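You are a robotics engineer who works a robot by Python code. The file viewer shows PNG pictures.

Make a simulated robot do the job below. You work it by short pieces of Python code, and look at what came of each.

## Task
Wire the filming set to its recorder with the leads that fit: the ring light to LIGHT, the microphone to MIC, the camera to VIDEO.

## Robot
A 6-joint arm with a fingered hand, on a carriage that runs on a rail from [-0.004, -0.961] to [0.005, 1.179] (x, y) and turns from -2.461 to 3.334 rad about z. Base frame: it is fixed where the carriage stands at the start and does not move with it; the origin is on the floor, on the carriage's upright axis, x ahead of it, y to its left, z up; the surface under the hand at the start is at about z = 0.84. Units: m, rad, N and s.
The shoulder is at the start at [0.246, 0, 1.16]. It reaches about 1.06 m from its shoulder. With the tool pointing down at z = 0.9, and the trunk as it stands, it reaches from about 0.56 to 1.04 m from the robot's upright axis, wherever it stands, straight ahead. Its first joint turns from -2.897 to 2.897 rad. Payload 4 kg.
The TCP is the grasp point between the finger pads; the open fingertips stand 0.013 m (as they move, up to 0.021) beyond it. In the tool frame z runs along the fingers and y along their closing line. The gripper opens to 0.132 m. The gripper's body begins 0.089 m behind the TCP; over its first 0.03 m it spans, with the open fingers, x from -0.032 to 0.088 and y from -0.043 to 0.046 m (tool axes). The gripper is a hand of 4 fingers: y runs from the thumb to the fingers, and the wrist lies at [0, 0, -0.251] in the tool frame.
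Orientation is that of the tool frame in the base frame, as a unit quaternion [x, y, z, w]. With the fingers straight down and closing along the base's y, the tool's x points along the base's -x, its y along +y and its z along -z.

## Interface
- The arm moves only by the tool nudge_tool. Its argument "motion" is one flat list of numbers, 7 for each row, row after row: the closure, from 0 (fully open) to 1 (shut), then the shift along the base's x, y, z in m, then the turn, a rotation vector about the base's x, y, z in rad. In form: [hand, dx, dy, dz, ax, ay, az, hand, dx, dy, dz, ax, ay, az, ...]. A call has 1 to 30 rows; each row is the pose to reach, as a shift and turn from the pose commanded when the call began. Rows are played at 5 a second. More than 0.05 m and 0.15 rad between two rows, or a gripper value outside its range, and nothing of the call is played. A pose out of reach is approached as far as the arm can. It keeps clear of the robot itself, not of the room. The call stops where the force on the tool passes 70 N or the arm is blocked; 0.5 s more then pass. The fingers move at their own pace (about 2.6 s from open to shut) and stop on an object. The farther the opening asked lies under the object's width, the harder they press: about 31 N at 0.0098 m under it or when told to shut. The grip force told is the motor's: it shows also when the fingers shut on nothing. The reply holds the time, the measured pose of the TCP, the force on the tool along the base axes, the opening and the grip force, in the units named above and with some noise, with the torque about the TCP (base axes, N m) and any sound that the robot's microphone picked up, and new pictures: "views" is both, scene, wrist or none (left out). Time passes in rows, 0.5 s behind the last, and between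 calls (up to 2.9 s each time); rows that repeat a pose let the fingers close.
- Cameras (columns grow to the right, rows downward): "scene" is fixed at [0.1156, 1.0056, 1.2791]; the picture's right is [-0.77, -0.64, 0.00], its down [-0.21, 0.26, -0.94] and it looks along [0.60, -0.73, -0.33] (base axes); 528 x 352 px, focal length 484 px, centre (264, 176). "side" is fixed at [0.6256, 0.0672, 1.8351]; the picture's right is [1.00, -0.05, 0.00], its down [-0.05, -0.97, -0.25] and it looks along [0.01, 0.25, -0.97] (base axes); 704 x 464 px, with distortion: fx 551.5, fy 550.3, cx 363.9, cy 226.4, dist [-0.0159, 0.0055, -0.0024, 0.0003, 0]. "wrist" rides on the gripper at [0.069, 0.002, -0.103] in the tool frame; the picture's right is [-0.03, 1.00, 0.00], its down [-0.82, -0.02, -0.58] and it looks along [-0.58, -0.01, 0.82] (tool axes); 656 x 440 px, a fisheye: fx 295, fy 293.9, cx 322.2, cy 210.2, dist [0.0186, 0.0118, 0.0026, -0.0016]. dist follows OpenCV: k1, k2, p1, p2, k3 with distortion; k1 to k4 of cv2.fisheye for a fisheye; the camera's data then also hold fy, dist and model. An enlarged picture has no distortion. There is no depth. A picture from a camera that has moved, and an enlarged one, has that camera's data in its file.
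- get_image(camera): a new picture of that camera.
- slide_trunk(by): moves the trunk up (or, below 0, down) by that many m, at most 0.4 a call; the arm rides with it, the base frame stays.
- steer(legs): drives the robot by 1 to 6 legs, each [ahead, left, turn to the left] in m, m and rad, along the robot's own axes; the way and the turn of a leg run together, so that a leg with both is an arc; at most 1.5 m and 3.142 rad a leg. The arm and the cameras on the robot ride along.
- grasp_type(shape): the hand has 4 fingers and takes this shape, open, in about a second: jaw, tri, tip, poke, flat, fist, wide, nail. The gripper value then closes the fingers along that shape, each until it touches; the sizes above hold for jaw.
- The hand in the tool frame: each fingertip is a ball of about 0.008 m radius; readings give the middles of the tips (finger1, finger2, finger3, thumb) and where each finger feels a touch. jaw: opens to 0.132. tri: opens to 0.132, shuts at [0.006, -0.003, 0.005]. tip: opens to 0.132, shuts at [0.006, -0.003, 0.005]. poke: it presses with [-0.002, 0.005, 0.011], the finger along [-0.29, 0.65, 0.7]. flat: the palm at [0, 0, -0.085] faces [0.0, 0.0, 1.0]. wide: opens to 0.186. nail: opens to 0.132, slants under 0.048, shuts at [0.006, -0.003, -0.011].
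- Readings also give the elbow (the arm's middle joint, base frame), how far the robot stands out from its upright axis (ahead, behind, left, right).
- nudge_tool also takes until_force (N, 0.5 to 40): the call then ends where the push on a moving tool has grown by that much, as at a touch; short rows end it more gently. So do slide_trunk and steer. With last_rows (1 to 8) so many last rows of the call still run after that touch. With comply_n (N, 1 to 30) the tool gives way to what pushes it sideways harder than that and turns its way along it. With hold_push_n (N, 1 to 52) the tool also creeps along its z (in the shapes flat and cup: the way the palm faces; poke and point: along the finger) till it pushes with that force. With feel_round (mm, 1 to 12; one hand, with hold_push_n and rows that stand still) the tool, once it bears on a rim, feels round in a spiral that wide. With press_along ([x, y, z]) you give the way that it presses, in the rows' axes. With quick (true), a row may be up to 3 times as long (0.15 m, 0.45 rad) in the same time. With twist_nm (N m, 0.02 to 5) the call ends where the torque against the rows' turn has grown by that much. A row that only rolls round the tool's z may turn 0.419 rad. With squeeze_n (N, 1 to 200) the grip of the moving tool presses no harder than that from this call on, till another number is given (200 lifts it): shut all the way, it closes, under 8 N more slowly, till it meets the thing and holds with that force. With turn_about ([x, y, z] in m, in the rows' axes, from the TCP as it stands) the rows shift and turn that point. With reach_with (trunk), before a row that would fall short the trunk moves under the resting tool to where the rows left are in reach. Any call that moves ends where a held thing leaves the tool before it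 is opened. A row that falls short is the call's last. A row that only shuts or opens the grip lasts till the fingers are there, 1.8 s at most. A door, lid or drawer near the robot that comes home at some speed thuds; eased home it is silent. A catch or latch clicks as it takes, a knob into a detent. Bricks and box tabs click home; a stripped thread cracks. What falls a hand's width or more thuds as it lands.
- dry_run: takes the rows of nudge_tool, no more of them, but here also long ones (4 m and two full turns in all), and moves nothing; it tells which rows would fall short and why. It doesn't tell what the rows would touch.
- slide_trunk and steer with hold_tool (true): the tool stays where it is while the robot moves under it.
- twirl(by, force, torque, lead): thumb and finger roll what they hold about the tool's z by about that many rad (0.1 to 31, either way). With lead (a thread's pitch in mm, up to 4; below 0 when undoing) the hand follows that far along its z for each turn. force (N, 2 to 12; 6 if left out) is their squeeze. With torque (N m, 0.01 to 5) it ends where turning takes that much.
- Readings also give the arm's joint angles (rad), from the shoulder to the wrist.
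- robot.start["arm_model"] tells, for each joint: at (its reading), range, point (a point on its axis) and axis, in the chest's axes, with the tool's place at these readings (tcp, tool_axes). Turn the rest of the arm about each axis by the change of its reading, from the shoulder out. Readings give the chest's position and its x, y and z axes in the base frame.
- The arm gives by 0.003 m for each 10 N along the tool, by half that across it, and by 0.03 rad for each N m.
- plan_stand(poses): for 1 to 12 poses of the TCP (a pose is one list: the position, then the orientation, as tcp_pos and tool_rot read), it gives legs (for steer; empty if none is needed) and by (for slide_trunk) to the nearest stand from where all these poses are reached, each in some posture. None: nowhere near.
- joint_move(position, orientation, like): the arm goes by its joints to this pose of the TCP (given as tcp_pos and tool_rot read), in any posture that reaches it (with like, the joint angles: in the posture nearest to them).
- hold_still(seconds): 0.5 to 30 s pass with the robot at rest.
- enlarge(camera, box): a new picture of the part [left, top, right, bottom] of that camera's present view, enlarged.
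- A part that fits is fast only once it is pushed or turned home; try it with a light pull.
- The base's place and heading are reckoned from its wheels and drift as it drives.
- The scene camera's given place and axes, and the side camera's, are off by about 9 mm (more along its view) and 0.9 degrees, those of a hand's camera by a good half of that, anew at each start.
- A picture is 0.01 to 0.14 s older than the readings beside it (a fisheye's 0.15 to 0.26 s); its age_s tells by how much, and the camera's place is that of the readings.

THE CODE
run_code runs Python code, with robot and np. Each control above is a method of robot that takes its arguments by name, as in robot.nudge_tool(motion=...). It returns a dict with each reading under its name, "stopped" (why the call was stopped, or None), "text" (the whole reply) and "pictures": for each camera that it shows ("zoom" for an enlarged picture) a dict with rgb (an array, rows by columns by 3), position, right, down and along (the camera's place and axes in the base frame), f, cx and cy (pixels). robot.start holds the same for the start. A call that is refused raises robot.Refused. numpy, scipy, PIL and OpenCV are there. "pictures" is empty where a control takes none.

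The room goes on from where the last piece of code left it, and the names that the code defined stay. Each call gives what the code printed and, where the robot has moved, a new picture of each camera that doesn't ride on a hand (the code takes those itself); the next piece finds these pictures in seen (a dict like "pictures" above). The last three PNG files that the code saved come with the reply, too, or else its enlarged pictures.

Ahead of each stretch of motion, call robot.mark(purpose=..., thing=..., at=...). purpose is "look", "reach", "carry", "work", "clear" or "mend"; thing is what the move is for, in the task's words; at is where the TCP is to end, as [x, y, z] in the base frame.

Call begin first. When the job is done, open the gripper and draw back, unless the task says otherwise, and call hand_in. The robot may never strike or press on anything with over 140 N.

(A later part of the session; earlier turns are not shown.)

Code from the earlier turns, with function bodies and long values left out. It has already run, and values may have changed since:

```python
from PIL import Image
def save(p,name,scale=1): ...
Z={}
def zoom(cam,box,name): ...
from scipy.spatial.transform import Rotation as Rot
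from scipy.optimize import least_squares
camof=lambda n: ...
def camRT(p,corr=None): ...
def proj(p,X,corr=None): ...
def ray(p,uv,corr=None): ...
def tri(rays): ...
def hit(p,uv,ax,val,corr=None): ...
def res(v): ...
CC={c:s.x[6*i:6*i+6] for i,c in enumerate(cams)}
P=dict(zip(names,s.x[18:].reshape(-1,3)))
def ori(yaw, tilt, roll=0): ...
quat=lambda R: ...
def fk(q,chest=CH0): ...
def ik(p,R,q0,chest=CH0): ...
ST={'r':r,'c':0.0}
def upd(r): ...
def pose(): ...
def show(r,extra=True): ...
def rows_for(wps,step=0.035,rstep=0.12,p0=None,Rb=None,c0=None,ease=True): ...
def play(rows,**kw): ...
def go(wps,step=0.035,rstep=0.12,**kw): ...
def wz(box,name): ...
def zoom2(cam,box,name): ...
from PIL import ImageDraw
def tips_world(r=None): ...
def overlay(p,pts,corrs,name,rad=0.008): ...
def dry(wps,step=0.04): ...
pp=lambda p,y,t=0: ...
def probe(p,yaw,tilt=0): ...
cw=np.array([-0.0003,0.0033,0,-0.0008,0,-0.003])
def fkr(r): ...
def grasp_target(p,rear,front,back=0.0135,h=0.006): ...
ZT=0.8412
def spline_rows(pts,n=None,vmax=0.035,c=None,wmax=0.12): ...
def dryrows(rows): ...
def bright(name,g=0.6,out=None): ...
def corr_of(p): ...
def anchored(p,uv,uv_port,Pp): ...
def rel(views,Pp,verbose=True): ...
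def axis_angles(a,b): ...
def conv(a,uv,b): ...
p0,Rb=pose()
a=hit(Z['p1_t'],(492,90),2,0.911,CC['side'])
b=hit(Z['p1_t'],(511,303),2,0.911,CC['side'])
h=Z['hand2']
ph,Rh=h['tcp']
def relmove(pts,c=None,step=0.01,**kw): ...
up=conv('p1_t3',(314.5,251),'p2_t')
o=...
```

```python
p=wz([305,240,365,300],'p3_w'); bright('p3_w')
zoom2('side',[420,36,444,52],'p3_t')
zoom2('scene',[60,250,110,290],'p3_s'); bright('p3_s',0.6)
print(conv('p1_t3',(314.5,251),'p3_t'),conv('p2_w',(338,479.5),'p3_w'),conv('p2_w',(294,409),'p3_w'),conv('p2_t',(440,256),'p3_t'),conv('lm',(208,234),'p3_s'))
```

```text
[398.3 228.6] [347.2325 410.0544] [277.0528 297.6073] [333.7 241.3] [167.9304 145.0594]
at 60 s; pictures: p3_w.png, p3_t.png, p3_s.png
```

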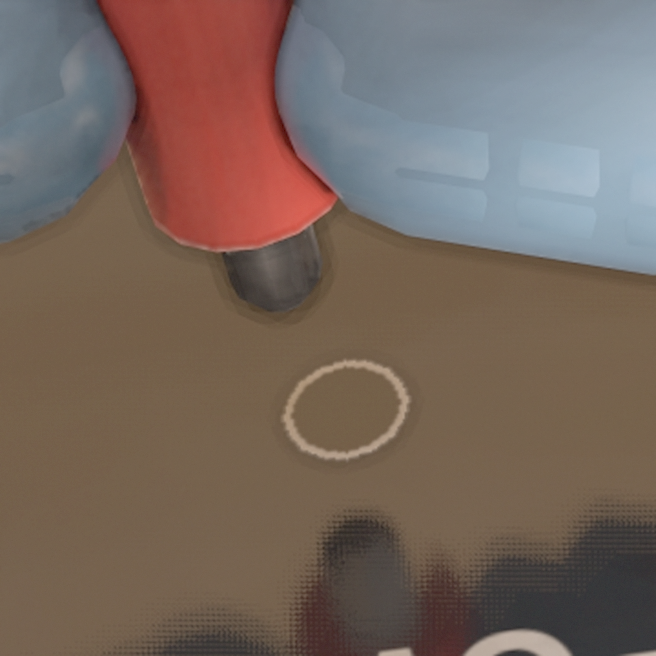

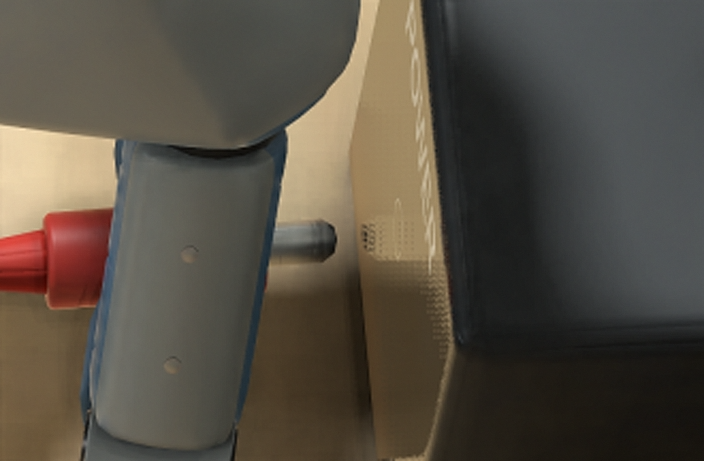

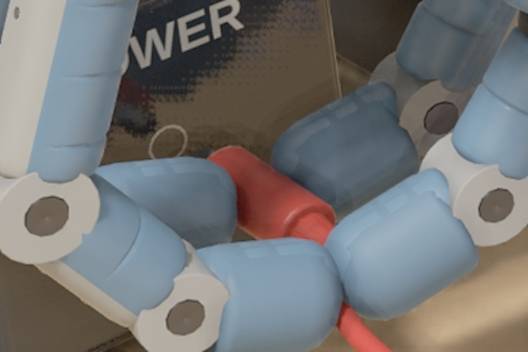

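```python
from scipy.spatial import ConvexHull
MODELS={'red':dict(body=[(-28,5.4),(-27.4,6),(-0.6,6),(0,5.4)],pin=[(0,2.65),(7.9,2.65),(9.2,1.4)],relief=[(-37,2.8),(-28,4.1)]),
        'green':dict(body=[(-28,5.4),(-27.4,6),(-0.6,6),(0,5.4)],pin=[(0,1.7),(12.5,1.7),(14,0.8)],relief=[(-37,2.8),(-28,4.1)])}
def axes_of(yaw,pitch,roll=0): return Rot.from_euler('ZYX',[yaw,-pitch,roll],degrees=True).as_matrix()
def part_pts(model,part,x):
    A=axes_of(*x[3:6]) if len(x)>5 else axes_of(x[3],x[4]); m=MODELS[model][part]
    if isinstance(m,np.ndarray): L=m
    else:
        u=np.linspace(0,2*np.pi,48,endpoint=False); L=np.concatenate([np.stack([np.full(48,s),r*np.cos(u),r*np.sin(u)],1) for s,r in m])
    return (np.array(x[:3])+L@A.T)/1000
def shift_of(n,up,Pp):
    t,d=ray(Z[n],up,corr_of(Z[n])); v=Pp-t; return v-d*(v@d)
def hull2d(n,sh,Pp,model,part,x):
    q=proj(Z[n],Pp+part_pts(model,part,x)-sh,corr_of(Z[n])); return q,ConvexHull(q)
def draw_model(n,up,Pp,model,xs,g=0.6,out=None):
    sh=shift_of(n,up,Pp); im=Image.fromarray((255*(Z[n]['rgb']/255.)**g).astype(np.uint8)); d=ImageDraw.Draw(im)
    for x,col in zip(xs,['lime','yellow','cyan']):
        for part in MODELS[model]:
            q,h=hull2d(n,sh,Pp,model,part,x); v=q[h.vertices]; d.line([tuple(a) for a in np.r_[v,v[:1]]],fill=col,width=1)
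    d.ellipse([up[0]-2,up[1]-2,up[0]+2,up[1]+2],fill='magenta'); im.save((out or n+'_o')+'.png')
def fit_plug(views,Pp,model,x0,prior=None):
    """views {name:(port uv,{part:[uv..]})}; x=(front centre mm rel. port, yaw, pitch)"""
    sh={n:shift_of(n,v[0],Pp) for n,v in views.items()}
    def f(x):
        out=[]
        for n,(up,parts) in views.items():
            for part,pts in parts.items():
                q,h=hull2d(n,sh[n],Pp,model,part,x)
                out+=list((np.array(pts,float)@h.equations[:,:2].T+h.equations[:,2]).max(1)/1.5)
        if prior is not None: out+=list((x-x0)/np.array(prior))
        return np.array(out)
    s=least_squares(f,np.array(x0,float),diff_step=None,x_scale=1,loss='soft_l1'); x=s.x
    L=MODELS[model]['pin']; L=L[:,0].max() if isinstance(L,np.ndarray) else L[-1][0]
    tip=x[:3]+axes_of(x[3],x[4])[:,0]*L
    print('front',x[:3].round(2),'angles',x[3:].round(2),'TIP',tip.round(2),'res px',(1.5*s.fun).round(1)); return x,tip
V={'p3_w':((347,410),dict(body=[(156,222),(140,180),(218,251),(270,242),(335,202)],pin=[(228,268),(321,255),(278,312),(244,301),(312,293)])),
   'p2_w':((338,479.5),dict(body=[(132,108),(145,150),(280,85),(295,150),(255,46)])),
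   'p3_t':((398.3,228.6),dict(body=[(80,211),(75,307),(46,260)],pin=[(295,221.5),(295,262.5),(337,241)])),
   'p3_s':((168,145),dict(body=[(270,170),(320,198),(265,236),(215,150)]))}
x,tip=fit_plug(V,P['POWER'],'red',[-17,-2,0,-1,3])
for n in ('p3_w','p3_t','p3_s'): draw_model(n,V[n][0],P['POWER'],'red',[x])
```

```text
front [-18.15  -1.78  -1.57] angles [-0.45 -0.56] TIP [-8.96 -1.85 -1.66] res px [ -1.   -2.8   0.1  -2.9  -2.3   0.9  -1.1   2.   -0.4  -1.6  -0.8  -0.2  -4.   -5.6  -0.6   1.   -4.3 -14.3  10.2 -12.9   8.4  -5.4  -4.1  -5.3
   9.1]
at 60 s; pictures: p3_w_o.png, p3_t_o.png, p3_s_o.png
```

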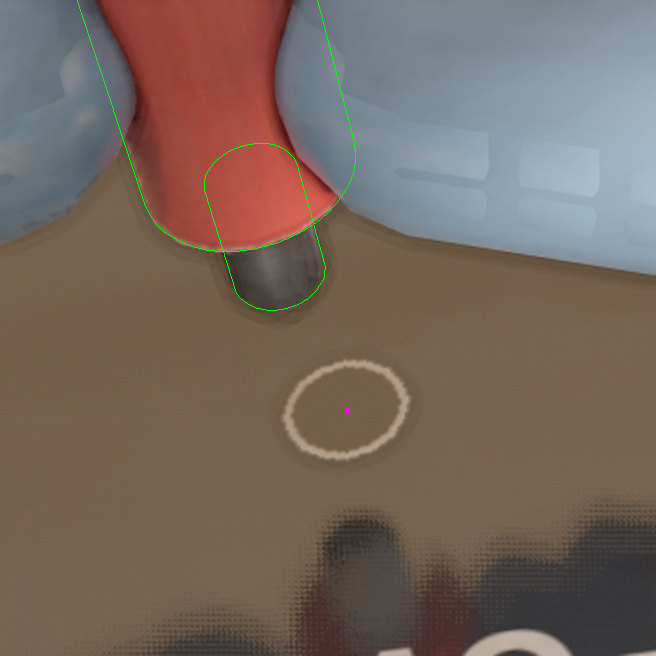

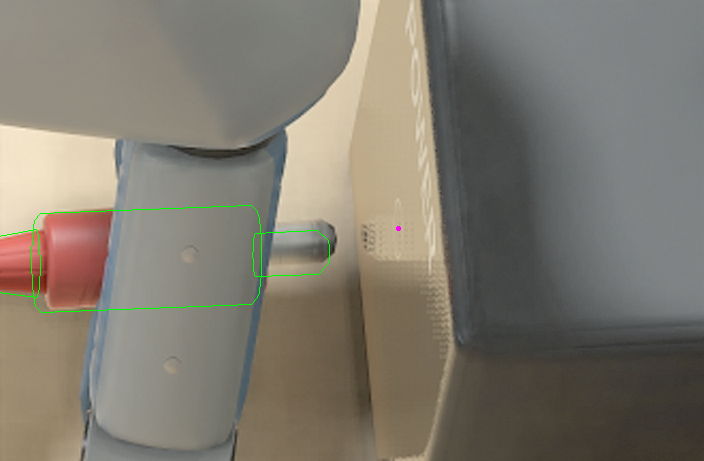

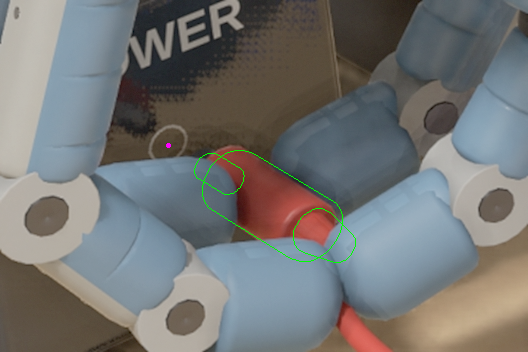

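```python
robot.get_image(camera='wrist'); robot.get_image(camera='wrist')
p=wz([305,240,365,300],'p4_w'); bright('p4_w'); print(p['position'],Z['p3_w']['position'],p['age_s'])
zoom2('side',[420,36,444,52],'p4_t')
```

```text
[0.6781 0.6949 0.9729] [0.6781 0.6949 0.9729] 0.209
at 60 s; pictures: p4_w.png, p4_t.png
```

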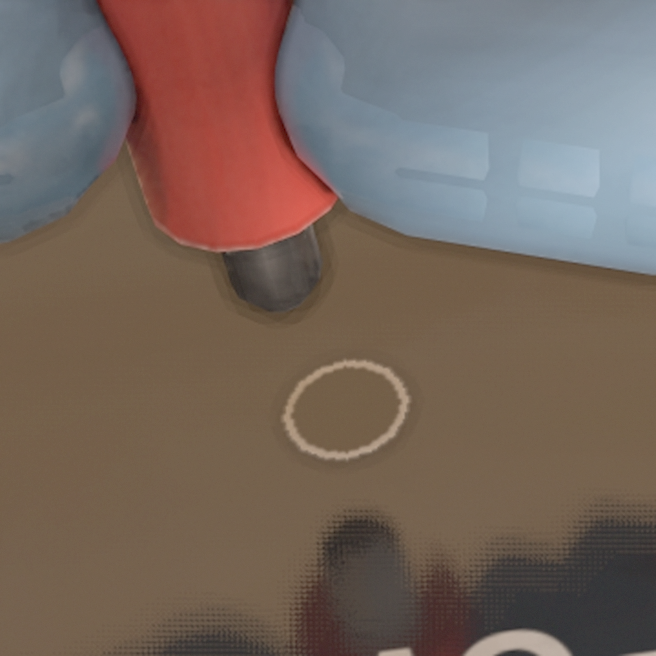

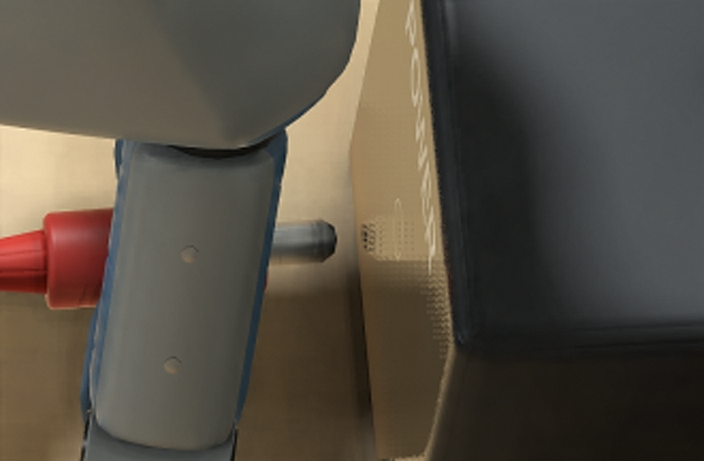

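```python
r=upd(robot.hold_still(seconds=0.5)); show(r); print(fkr(r)[0])
p=wz([305,240,365,300],'p4_w'); bright('p4_w'); print(p['position'])
zoom2('side',[420,36,444,52],'p4_t')
```

```text
{'time_s': 60.2, 'stopped': None, 'tcp_pos': [0.747, 0.6775, 0.87], 'force': [-0.7, -0.8, -0.8], 'ft_torque': [0.0, 0.01, -0.01], 'opening': 0.0002, 'grasp_force': 6.7, 'fingertips': [[0.0176, 0.0055, -0.0084], [-0.0172, 0.0111, -0.0109], [-0.0172, -0.0126, -0.011], [0.0175, -0.008, -0.0104]], 'joint angles': [-0.895, 0.778, 0.0, 1.206, -0.002, 1.152, -0.471]}
  > mean force: [-0.26, -0.06, -0.35]
  > touch: [-, [-0.0196, 0.0056, -0.0093], [-0.0168, -0.0068, -0.0092], -]
  yaw -11.71 roll 0.25 tilt 0.20
[0.7476 0.6786 0.8698]
[0.6779 0.6947 0.973 ]
at 60 s; pictures: scene, side, p4_w.png, p4_t.png
```

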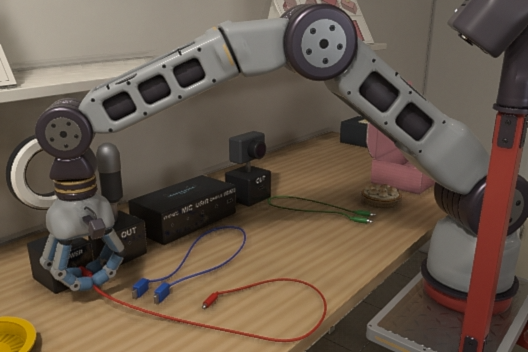

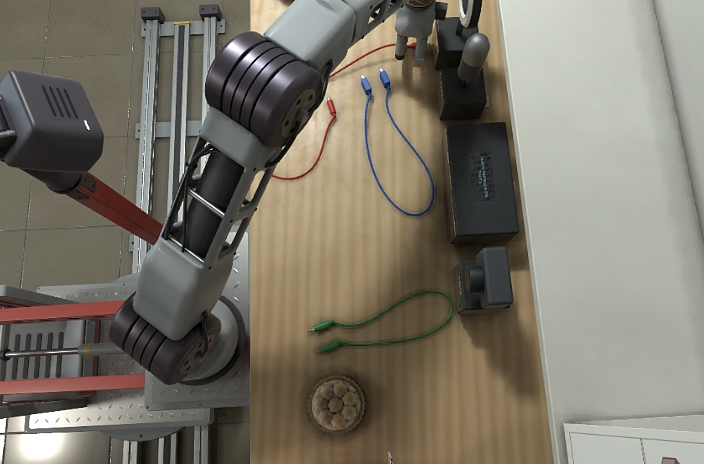

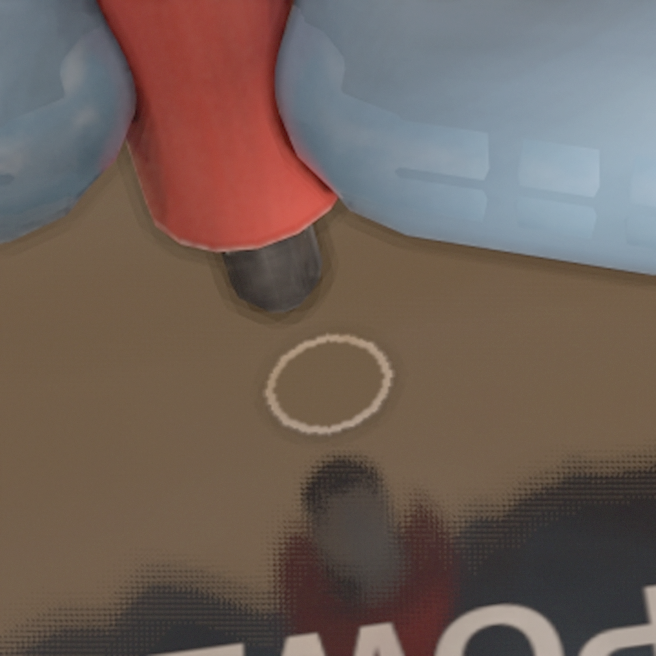

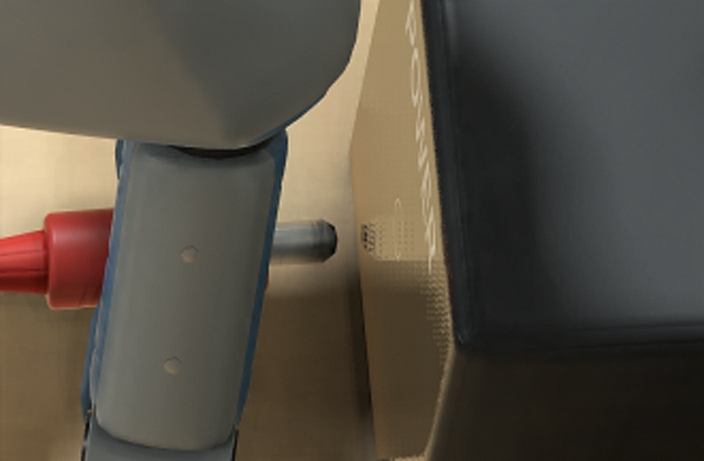

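```python
MODELS['red']=dict(body=[(-27,5.2),(-26.4,5.8),(-0.6,5.8),(0,5.2)],pin=[(0,2.6),(8.1,2.6),(9.4,1.4)],relief=[(-36,2.8),(-27,4.0)])
Z['p2b_w']=dict(Z['p2_w']); Z['p2b_w']['position']=Z['p4_w']['position']
V={'p4_w':((329,384),V['p3_w'][1]),'p2b_w':(conv('p4_w',(329,384),'p2b_w'),V['p2_w'][1]),'p4_t':V['p3_t'],'p3_s':V['p3_s']}
x,tip=fit_plug(V,P['POWER'],'red',[-17,-2,0,-1,3])
for n in ('p4_w','p4_t','p3_s'): draw_model(n,V[n][0],P['POWER'],'red',[x])
```

```text
front [-17.26  -1.01  -0.29] angles [0.12 1.15] TIP [-7.86 -0.99 -0.1 ] res px [ 2.1 -0.4  6.   3.6  4.7  0.9  0.3 -1.1 -2.  -3.5  0.4  0.1  1.9 -0.3  7.4 -3.8  3.6  1.7 -1.3 -0.7 -1.7 -5.1 -2.7 -4.1  1.5]
at 60 s; pictures: p4_w_o.png, p4_t_o.png, p3_s_o.png
```

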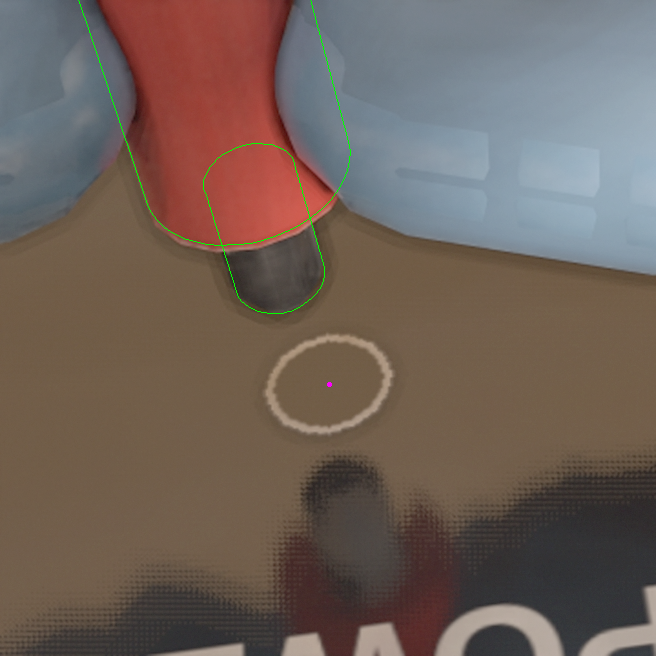

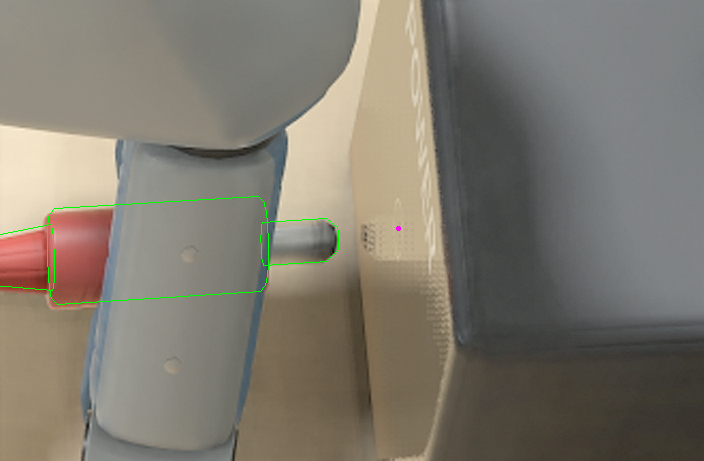

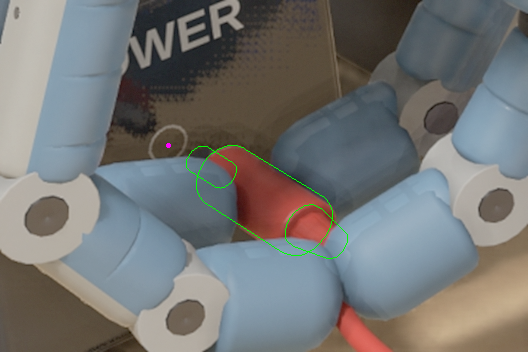

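```python
r=relmove([(3,1.2,0,0,0,0,0.003),(12.5,1.2,0.2,0,0,0,0.002),(12.5,1.2,0.2)],until_force=3)
p=wz([305,240,365,300],'p5_w'); bright('p5_w')
zoom2('side',[420,36,444,52],'p5_t')
```

```text
{'time_s': 62.4, 'stopped': "stopped in row 8: the force on the tool changed by as much as was asked; the commanded pose now lies on the row's line, as far along as the tool got", 'tcp_pos': [0.7568, 0.6795, 0.8715], 'force': [-1.3, 1.9, -0.6], 'ft_torque': [-0.02, 0.03, 0.01], 'opening': 0.0002, 'grasp_force': 5.9, 'fingertips': [[0.0176, 0.0055, -0.0084], [-0.0172, 0.0111, -0.0109], [-0.0172, -0.0126, -0.011], [0.0175, -0.008, -0.0104]], 'joint angles': [-0.885, 0.796, 0.0, 1.166, -0.002, 1.173, -0.483]}
  > touch: [-, [-0.0205, 0.0062, -0.0068], [-0.0157, -0.0057, -0.0069], -]
  > joints allow a turn about the tool's z of: [3.491, -2.443]
  > stopped in row 8: the force on the tool changed by as much as was asked; the commanded pose now lies on the row's line, as far along as the tool got
  yaw -11.59 roll 0.25 tilt 0.20
fk [0.7577 0.6801 0.8719]
at 62 s; pictures: scene, side, p5_w.png, p5_t.png
```

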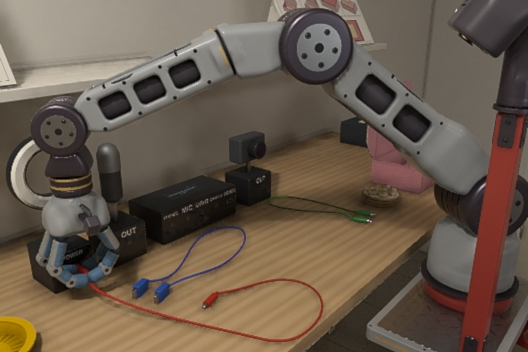

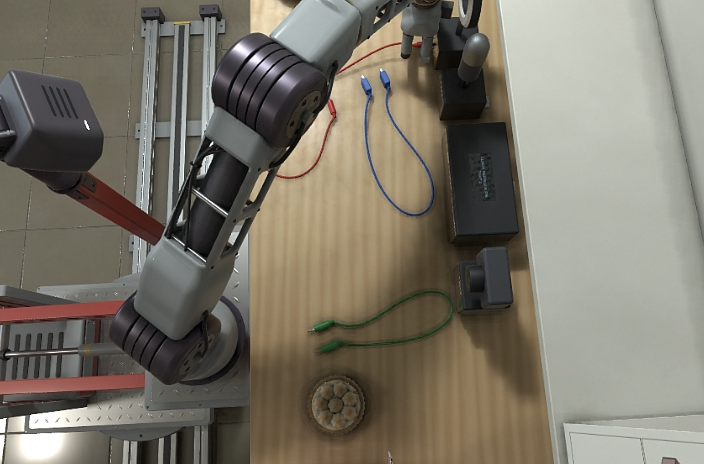

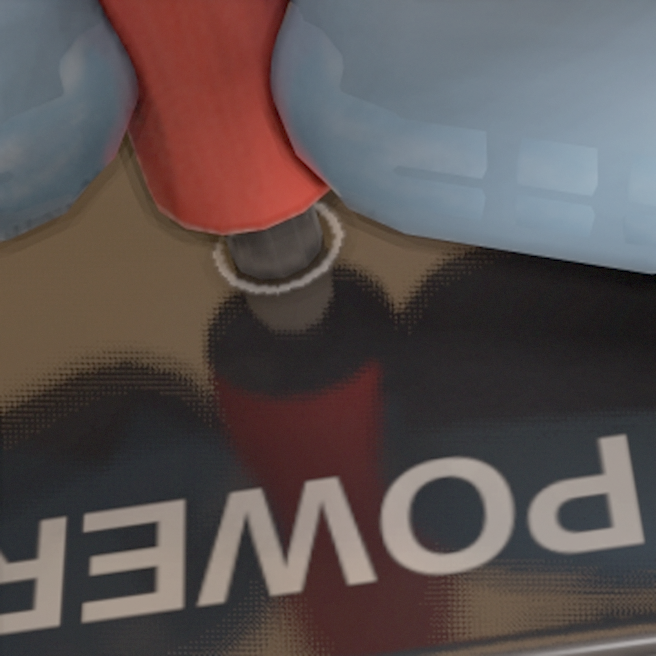

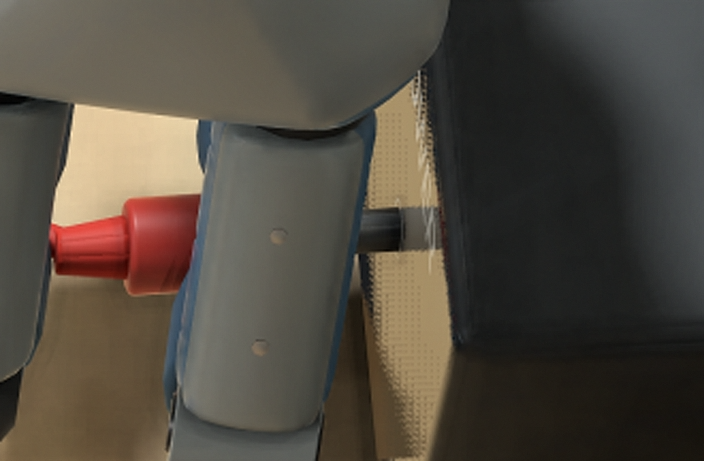

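```python
def pinch_off(zt=-0.009):
    p0,Rb=pose(); return (Rb@np.array([-0.018,0,zt])).tolist()
r=relmove([(0.5,0.3,-1.3,0,0,0,0.001),(2.5,0.3,-1.5,0,0,3,0.001),(2.5,0.3,-1.5,0,0,3)],until_force=6,squeeze_n=10,turn_about=pinch_off())
p=wz([295,215,375,295],'p5_w'); bright('p5_w')
zoom2('side',[420,36,444,52],'p5_t')
```

```text
{'time_s': 63.8, 'stopped': None, 'tcp_pos': [0.758, 0.6793, 0.8699], 'force': [-5.6, -0.7, 1.7], 'ft_torque': [0.04, -0.1, -0.01], 'opening': 0.0002, 'grasp_force': 10.3, 'fingertips': [[0.0176, 0.0055, -0.0084], [-0.0177, 0.01, -0.0102], [-0.0172, -0.0126, -0.011], [0.0179, -0.0071, -0.0104]], 'joint angles': [-0.885, 0.799, 0.0, 1.164, -0.003, 1.173, -0.531]}
  > touch: [-, [-0.0217, 0.0051, -0.0083], [-0.0174, -0.0069, -0.0073], -]
  > joints allow a turn about the tool's z of: [3.491, -2.443]
  yaw -8.95 roll 0.02 tilt 0.23
fk [0.7579 0.6802 0.8707]
at 64 s; pictures: scene, side, p5_w.png, p5_t.png
```

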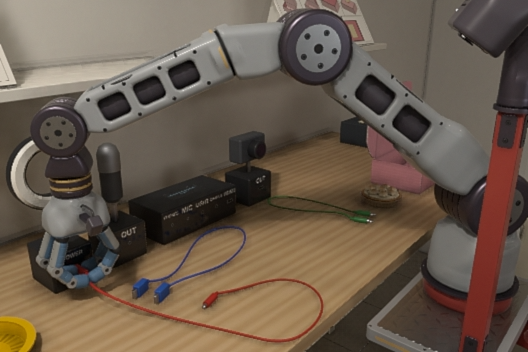

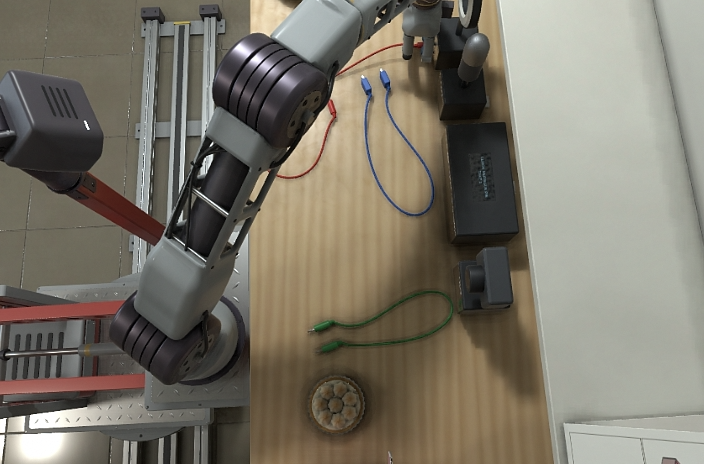

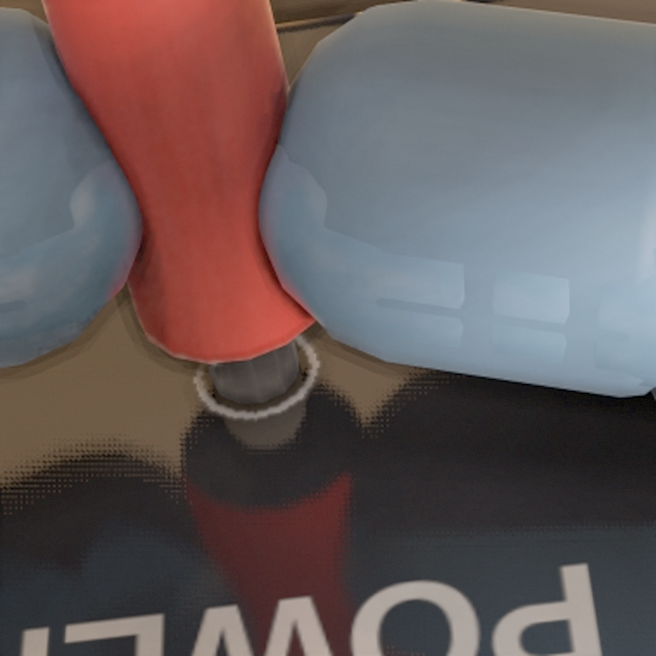

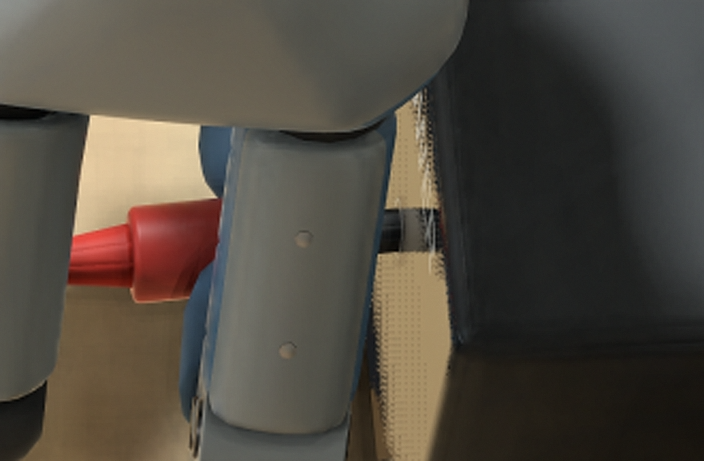

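```python
MODELS['red']=dict(body=[(-27.3,5.3),(-26.7,5.95),(-0.6,5.95),(0,5.3)],pin=[(0,2.6),(7.7,2.6),(9.0,1.4)],relief=[(-36.3,2.8),(-27.3,4.0)])
V={'p5_w':((256.5,372),dict(body=[(44,5),(60,55),(131,300),(150,345),(208,362),(262,355),(313,323),(274,10),(286,70)],pin=[(213,368),(297,350)])),
   'p5_t':((398.3,228.6),dict(body=[(160,203.5),(205,200),(160,302),(130,255)],pin=[(390,209),(390,251)]))}
x,tip=fit_plug(V,P['POWER'],'red',[-6,0,0,2,2])
for n in V: draw_model(n,V[n][0],P['POWER'],'red',[x])
```

```text
front [-5.8  -0.13 -0.36] angles [1.5  2.96] TIP [3.18 0.11 0.1 ] res px [-0.9 -1.9  0.2  3.1 -0.   0.7 -0.6 -0.6 -2.6 -2.2  0.5  0.3 -0.8 -0.2  4.6 -1.  -0.1]
at 64 s; pictures: p5_w_o.png, p5_t_o.png
```

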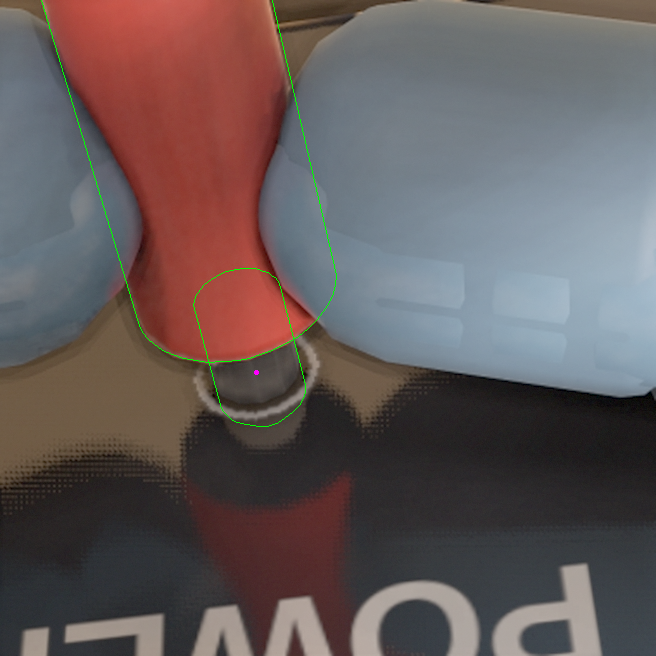

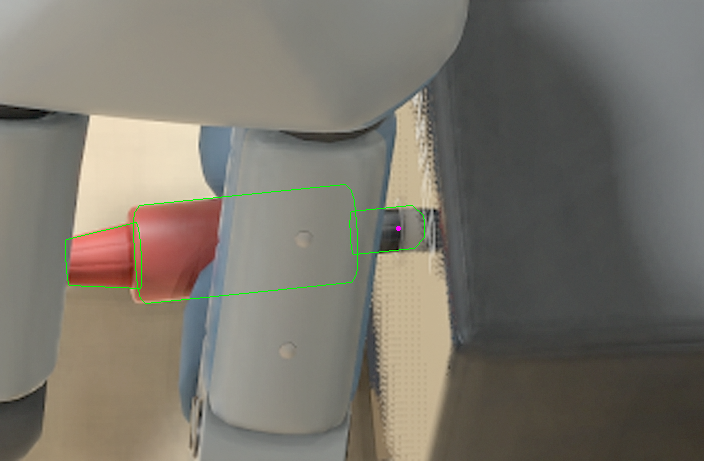

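```python
r=relmove([(0,0.3,0.2),(0,0.5,0.3),(4.5,1.0,0.4,0,0,0,0.001),(4.5,1.0,0.4)],until_force=8,squeeze_n=18)
p=wz([295,215,375,295],'p5_w'); bright('p5_w')
zoom2('side',[420,36,444,52],'p5_t')
```

```text
{'time_s': 65.6, 'stopped': None, 'tcp_pos': [0.7622, 0.6803, 0.8696], 'force': [-9.0, -0.8, 0.7], 'ft_torque': [0.02, -0.1, -0.03], 'opening': 0.0002, 'grasp_force': 17.7, 'fingertips': [[0.0176, 0.0055, -0.0084], [-0.0177, 0.01, -0.0102], [-0.0172, -0.0126, -0.011], [0.0179, -0.0071, -0.0104]], 'joint angles': [-0.881, 0.808, 0.0, 1.15, -0.002, 1.18, -0.534]}
  > touch: [-, [-0.0207, 0.0044, -0.0069], [-0.0165, -0.0069, -0.0083], -]
  > joints allow a turn about the tool's z of: [3.491, -2.443]
  yaw -8.95 roll 0.12 tilt 0.11
fk [0.7614 0.6806 0.8696]
at 66 s; pictures: scene, side, p5_w.png, p5_t.png
```

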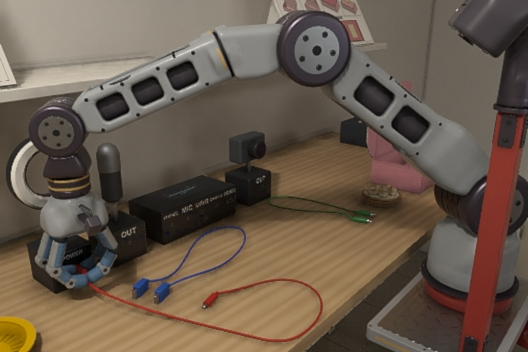

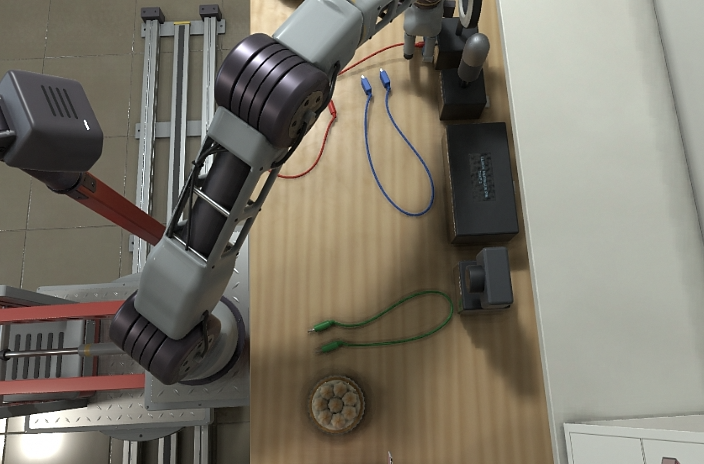

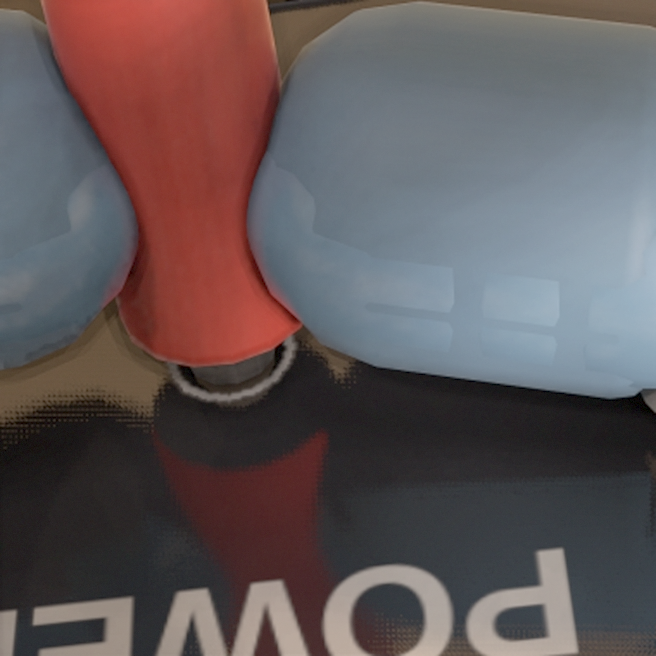

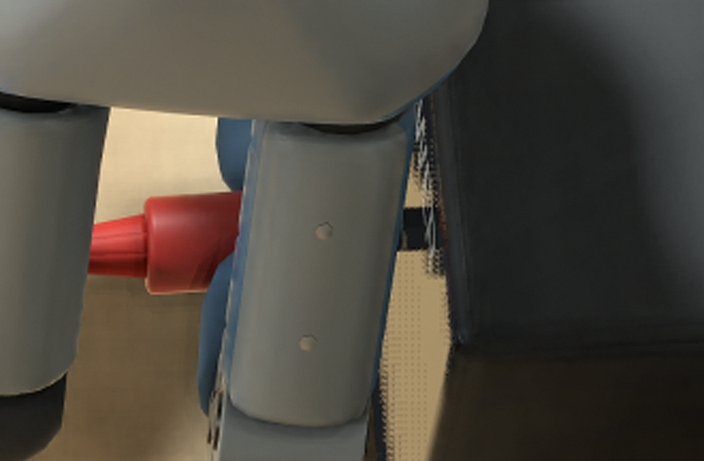

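```python
r=relmove([(1.0,0.5,0.2,0,0,3,0.001),(6,1.0,0.4,0,0,6,0.001),(6,1.0,0.4,0,0,6)],until_force=10,squeeze_n=22,turn_about=pinch_off())
p=wz([295,215,375,295],'p5_w'); bright('p5_w')
zoom2('side',[420,36,444,52],'p5_t')
zoom2('scene',[55,245,115,295],'p5_s'); bright('p5_s',0.6)
```

```text
{'time_s': 67.6, 'stopped': None, 'tcp_pos': [0.7651, 0.6781, 0.87], 'force': [-13.8, -5.4, 0.4], 'ft_torque': [0.03, -0.13, -0.17], 'opening': 0.0002, 'grasp_force': 21.9, 'fingertips': [[0.0176, 0.0055, -0.0084], [-0.018, 0.0081, -0.0106], [-0.0172, -0.0126, -0.011], [0.0182, -0.0065, -0.0102]], 'joint angles': [-0.874, 0.813, 0.0, 1.138, 0.002, 1.189, -0.649]}
  > touch: [-, [-0.0214, 0.0027, -0.0071], [-0.0176, -0.008, -0.008], -]
  > joints allow a turn about the tool's z of: [3.665, -2.269]
  > heard: snap
  yaw -2.75 roll 0.00 tilt -0.00
fk [0.7652 0.6792 0.8707]
at 68 s; pictures: scene, side, p5_w.png, p5_t.png, p5_s.png
```

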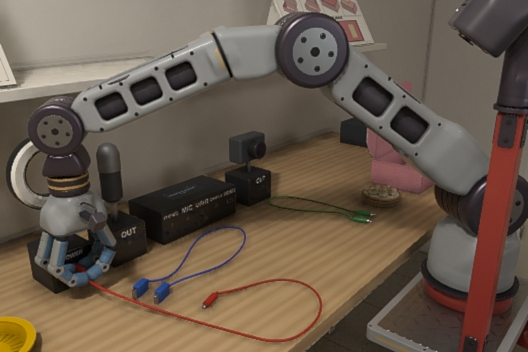

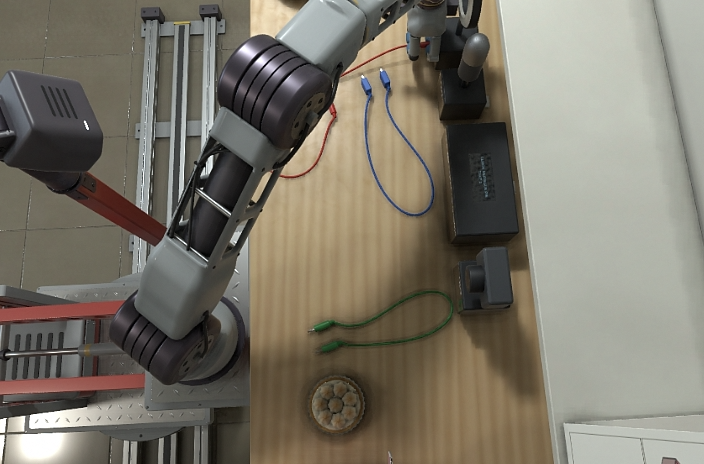

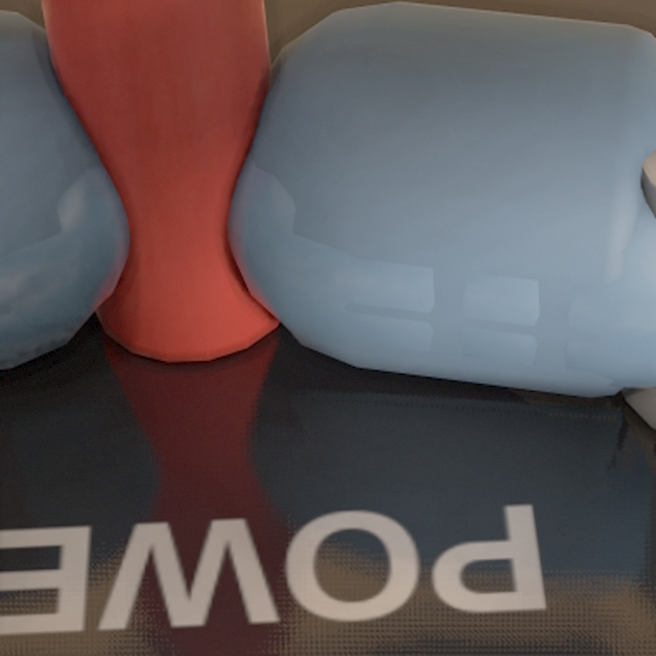

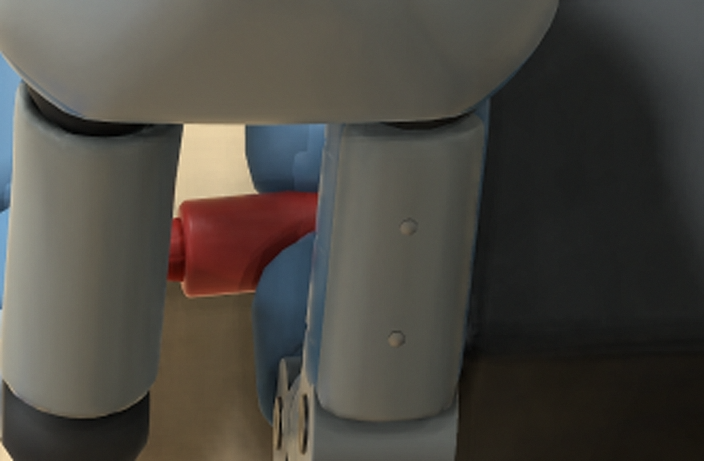

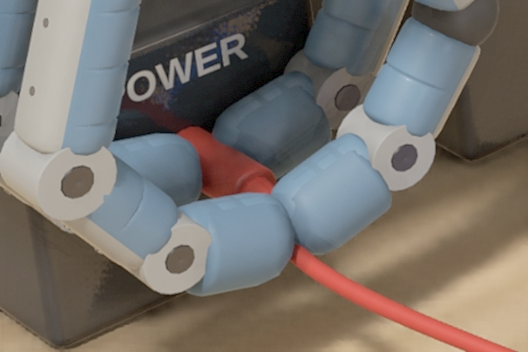

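```python
r=relmove([(-3.6,-1.3,0,0,0,0,0.0012),(-3.6,-1.3,0),(-3.6,-1.3,0)])
zoom2('side',[420,36,444,52],'p5_t')
```

```text
{'time_s': 68.9, 'stopped': None, 'tcp_pos': [0.7655, 0.6781, 0.8703], 'force': [-6.5, 0.1, -0.1], 'ft_torque': [-0.01, -0.04, 0.0], 'opening': 0.0002, 'grasp_force': 22.3, 'fingertips': [[0.0176, 0.0055, -0.0084], [-0.0186, 0.0093, -0.011], [-0.0172, -0.0126, -0.011], [0.0182, -0.0065, -0.0102]], 'joint angles': [-0.874, 0.81, 0.0, 1.143, 0.002, 1.185, -0.653]}
  > mean force: [-5.86, 0.42, -0.54]
  > touch: [-, [-0.0211, 0.0043, -0.0077], [-0.0177, -0.0061, -0.0078], -]
  > joints allow a turn about the tool's z of: [3.665, -2.269]
  yaw -2.75 roll 0.12 tilt 0.11
fk [0.7653 0.6788 0.8706]
at 69 s; pictures: scene, side, p5_t.png
```

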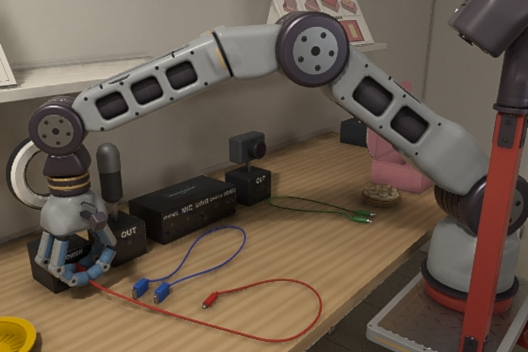

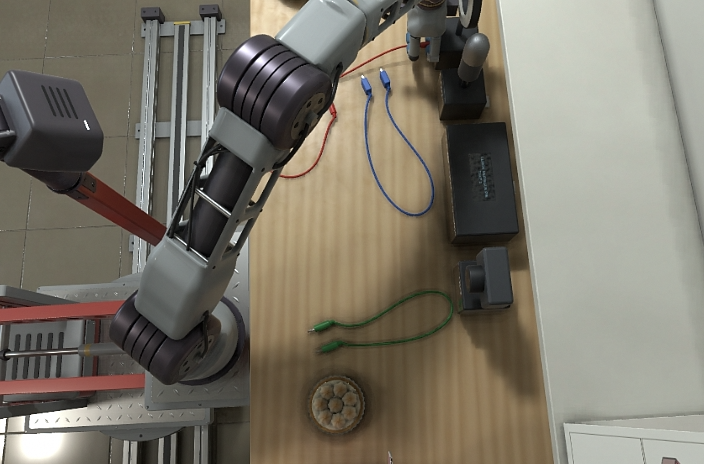

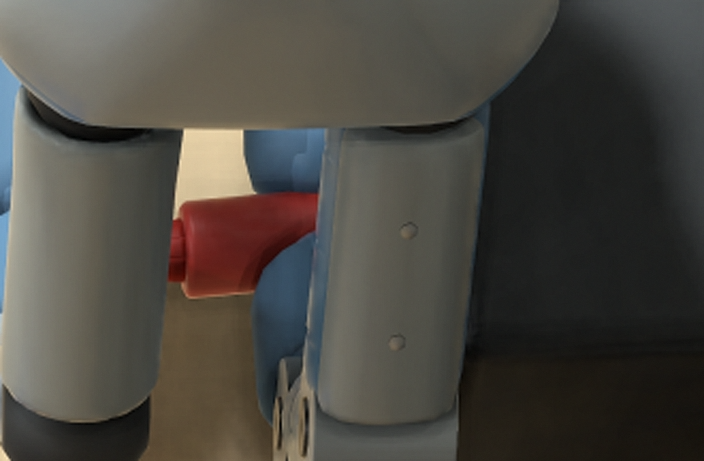

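```python
r=relmove([(-3.6,0,0,0,0,0,0.0012),(-3.6,0,0),(-3.6,0,0)])
zoom2('side',[420,36,444,52],'p5_t')
p=wz([295,215,375,295],'p5_w'); bright('p5_w')
```

```text
{'time_s': 70.0, 'stopped': None, 'tcp_pos': [0.7653, 0.6782, 0.8709], 'force': [5.8, 1.0, -0.9], 'ft_torque': [0.03, 0.09, 0.01], 'opening': 0.0002, 'grasp_force': 21.3, 'fingertips': [[0.0176, 0.0055, -0.0084], [-0.0186, 0.0093, -0.011], [-0.0172, -0.0126, -0.011], [0.0182, -0.0065, -0.0102]], 'joint angles': [-0.874, 0.806, 0.0, 1.148, 0.003, 1.183, -0.653]}
  > mean force: [6.65, 0.33, -2.25]
  > touch: [-, [-0.0212, 0.0044, -0.0071], [-0.0178, -0.0071, -0.0081], -]
  > joints allow a turn about the tool's z of: [3.665, -2.269]
  yaw -2.75 roll 0.23 tilt 0.11
fk [0.765  0.678  0.8714]
at 70 s; pictures: scene, side, p5_t.png, p5_w.png
```

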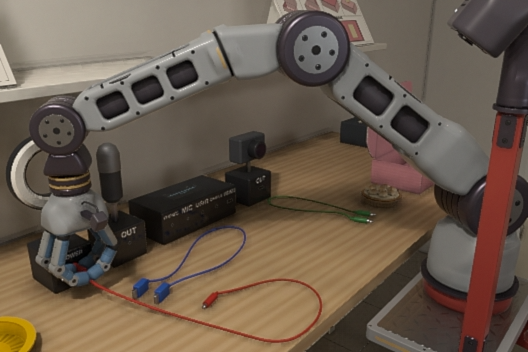

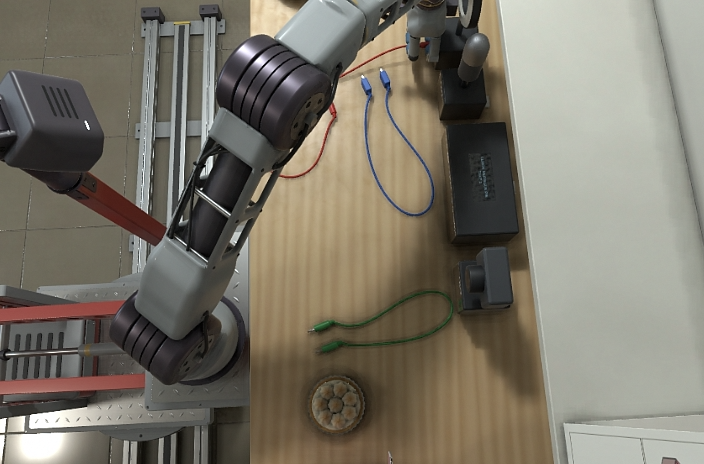

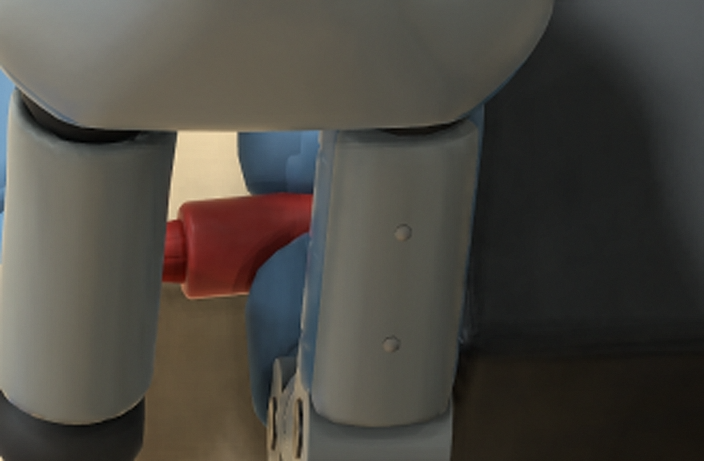

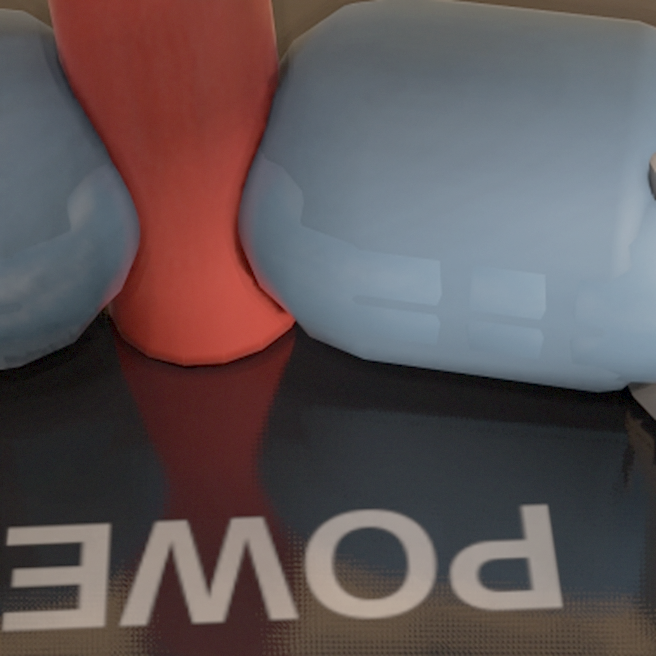

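```python
zoom2('side',[290,85,380,145],'rB_t')
zoom2('scene',[190,272,262,320],'rB_s')
```

```text
at 70 s; pictures: rB_t.png, rB_s.png
```

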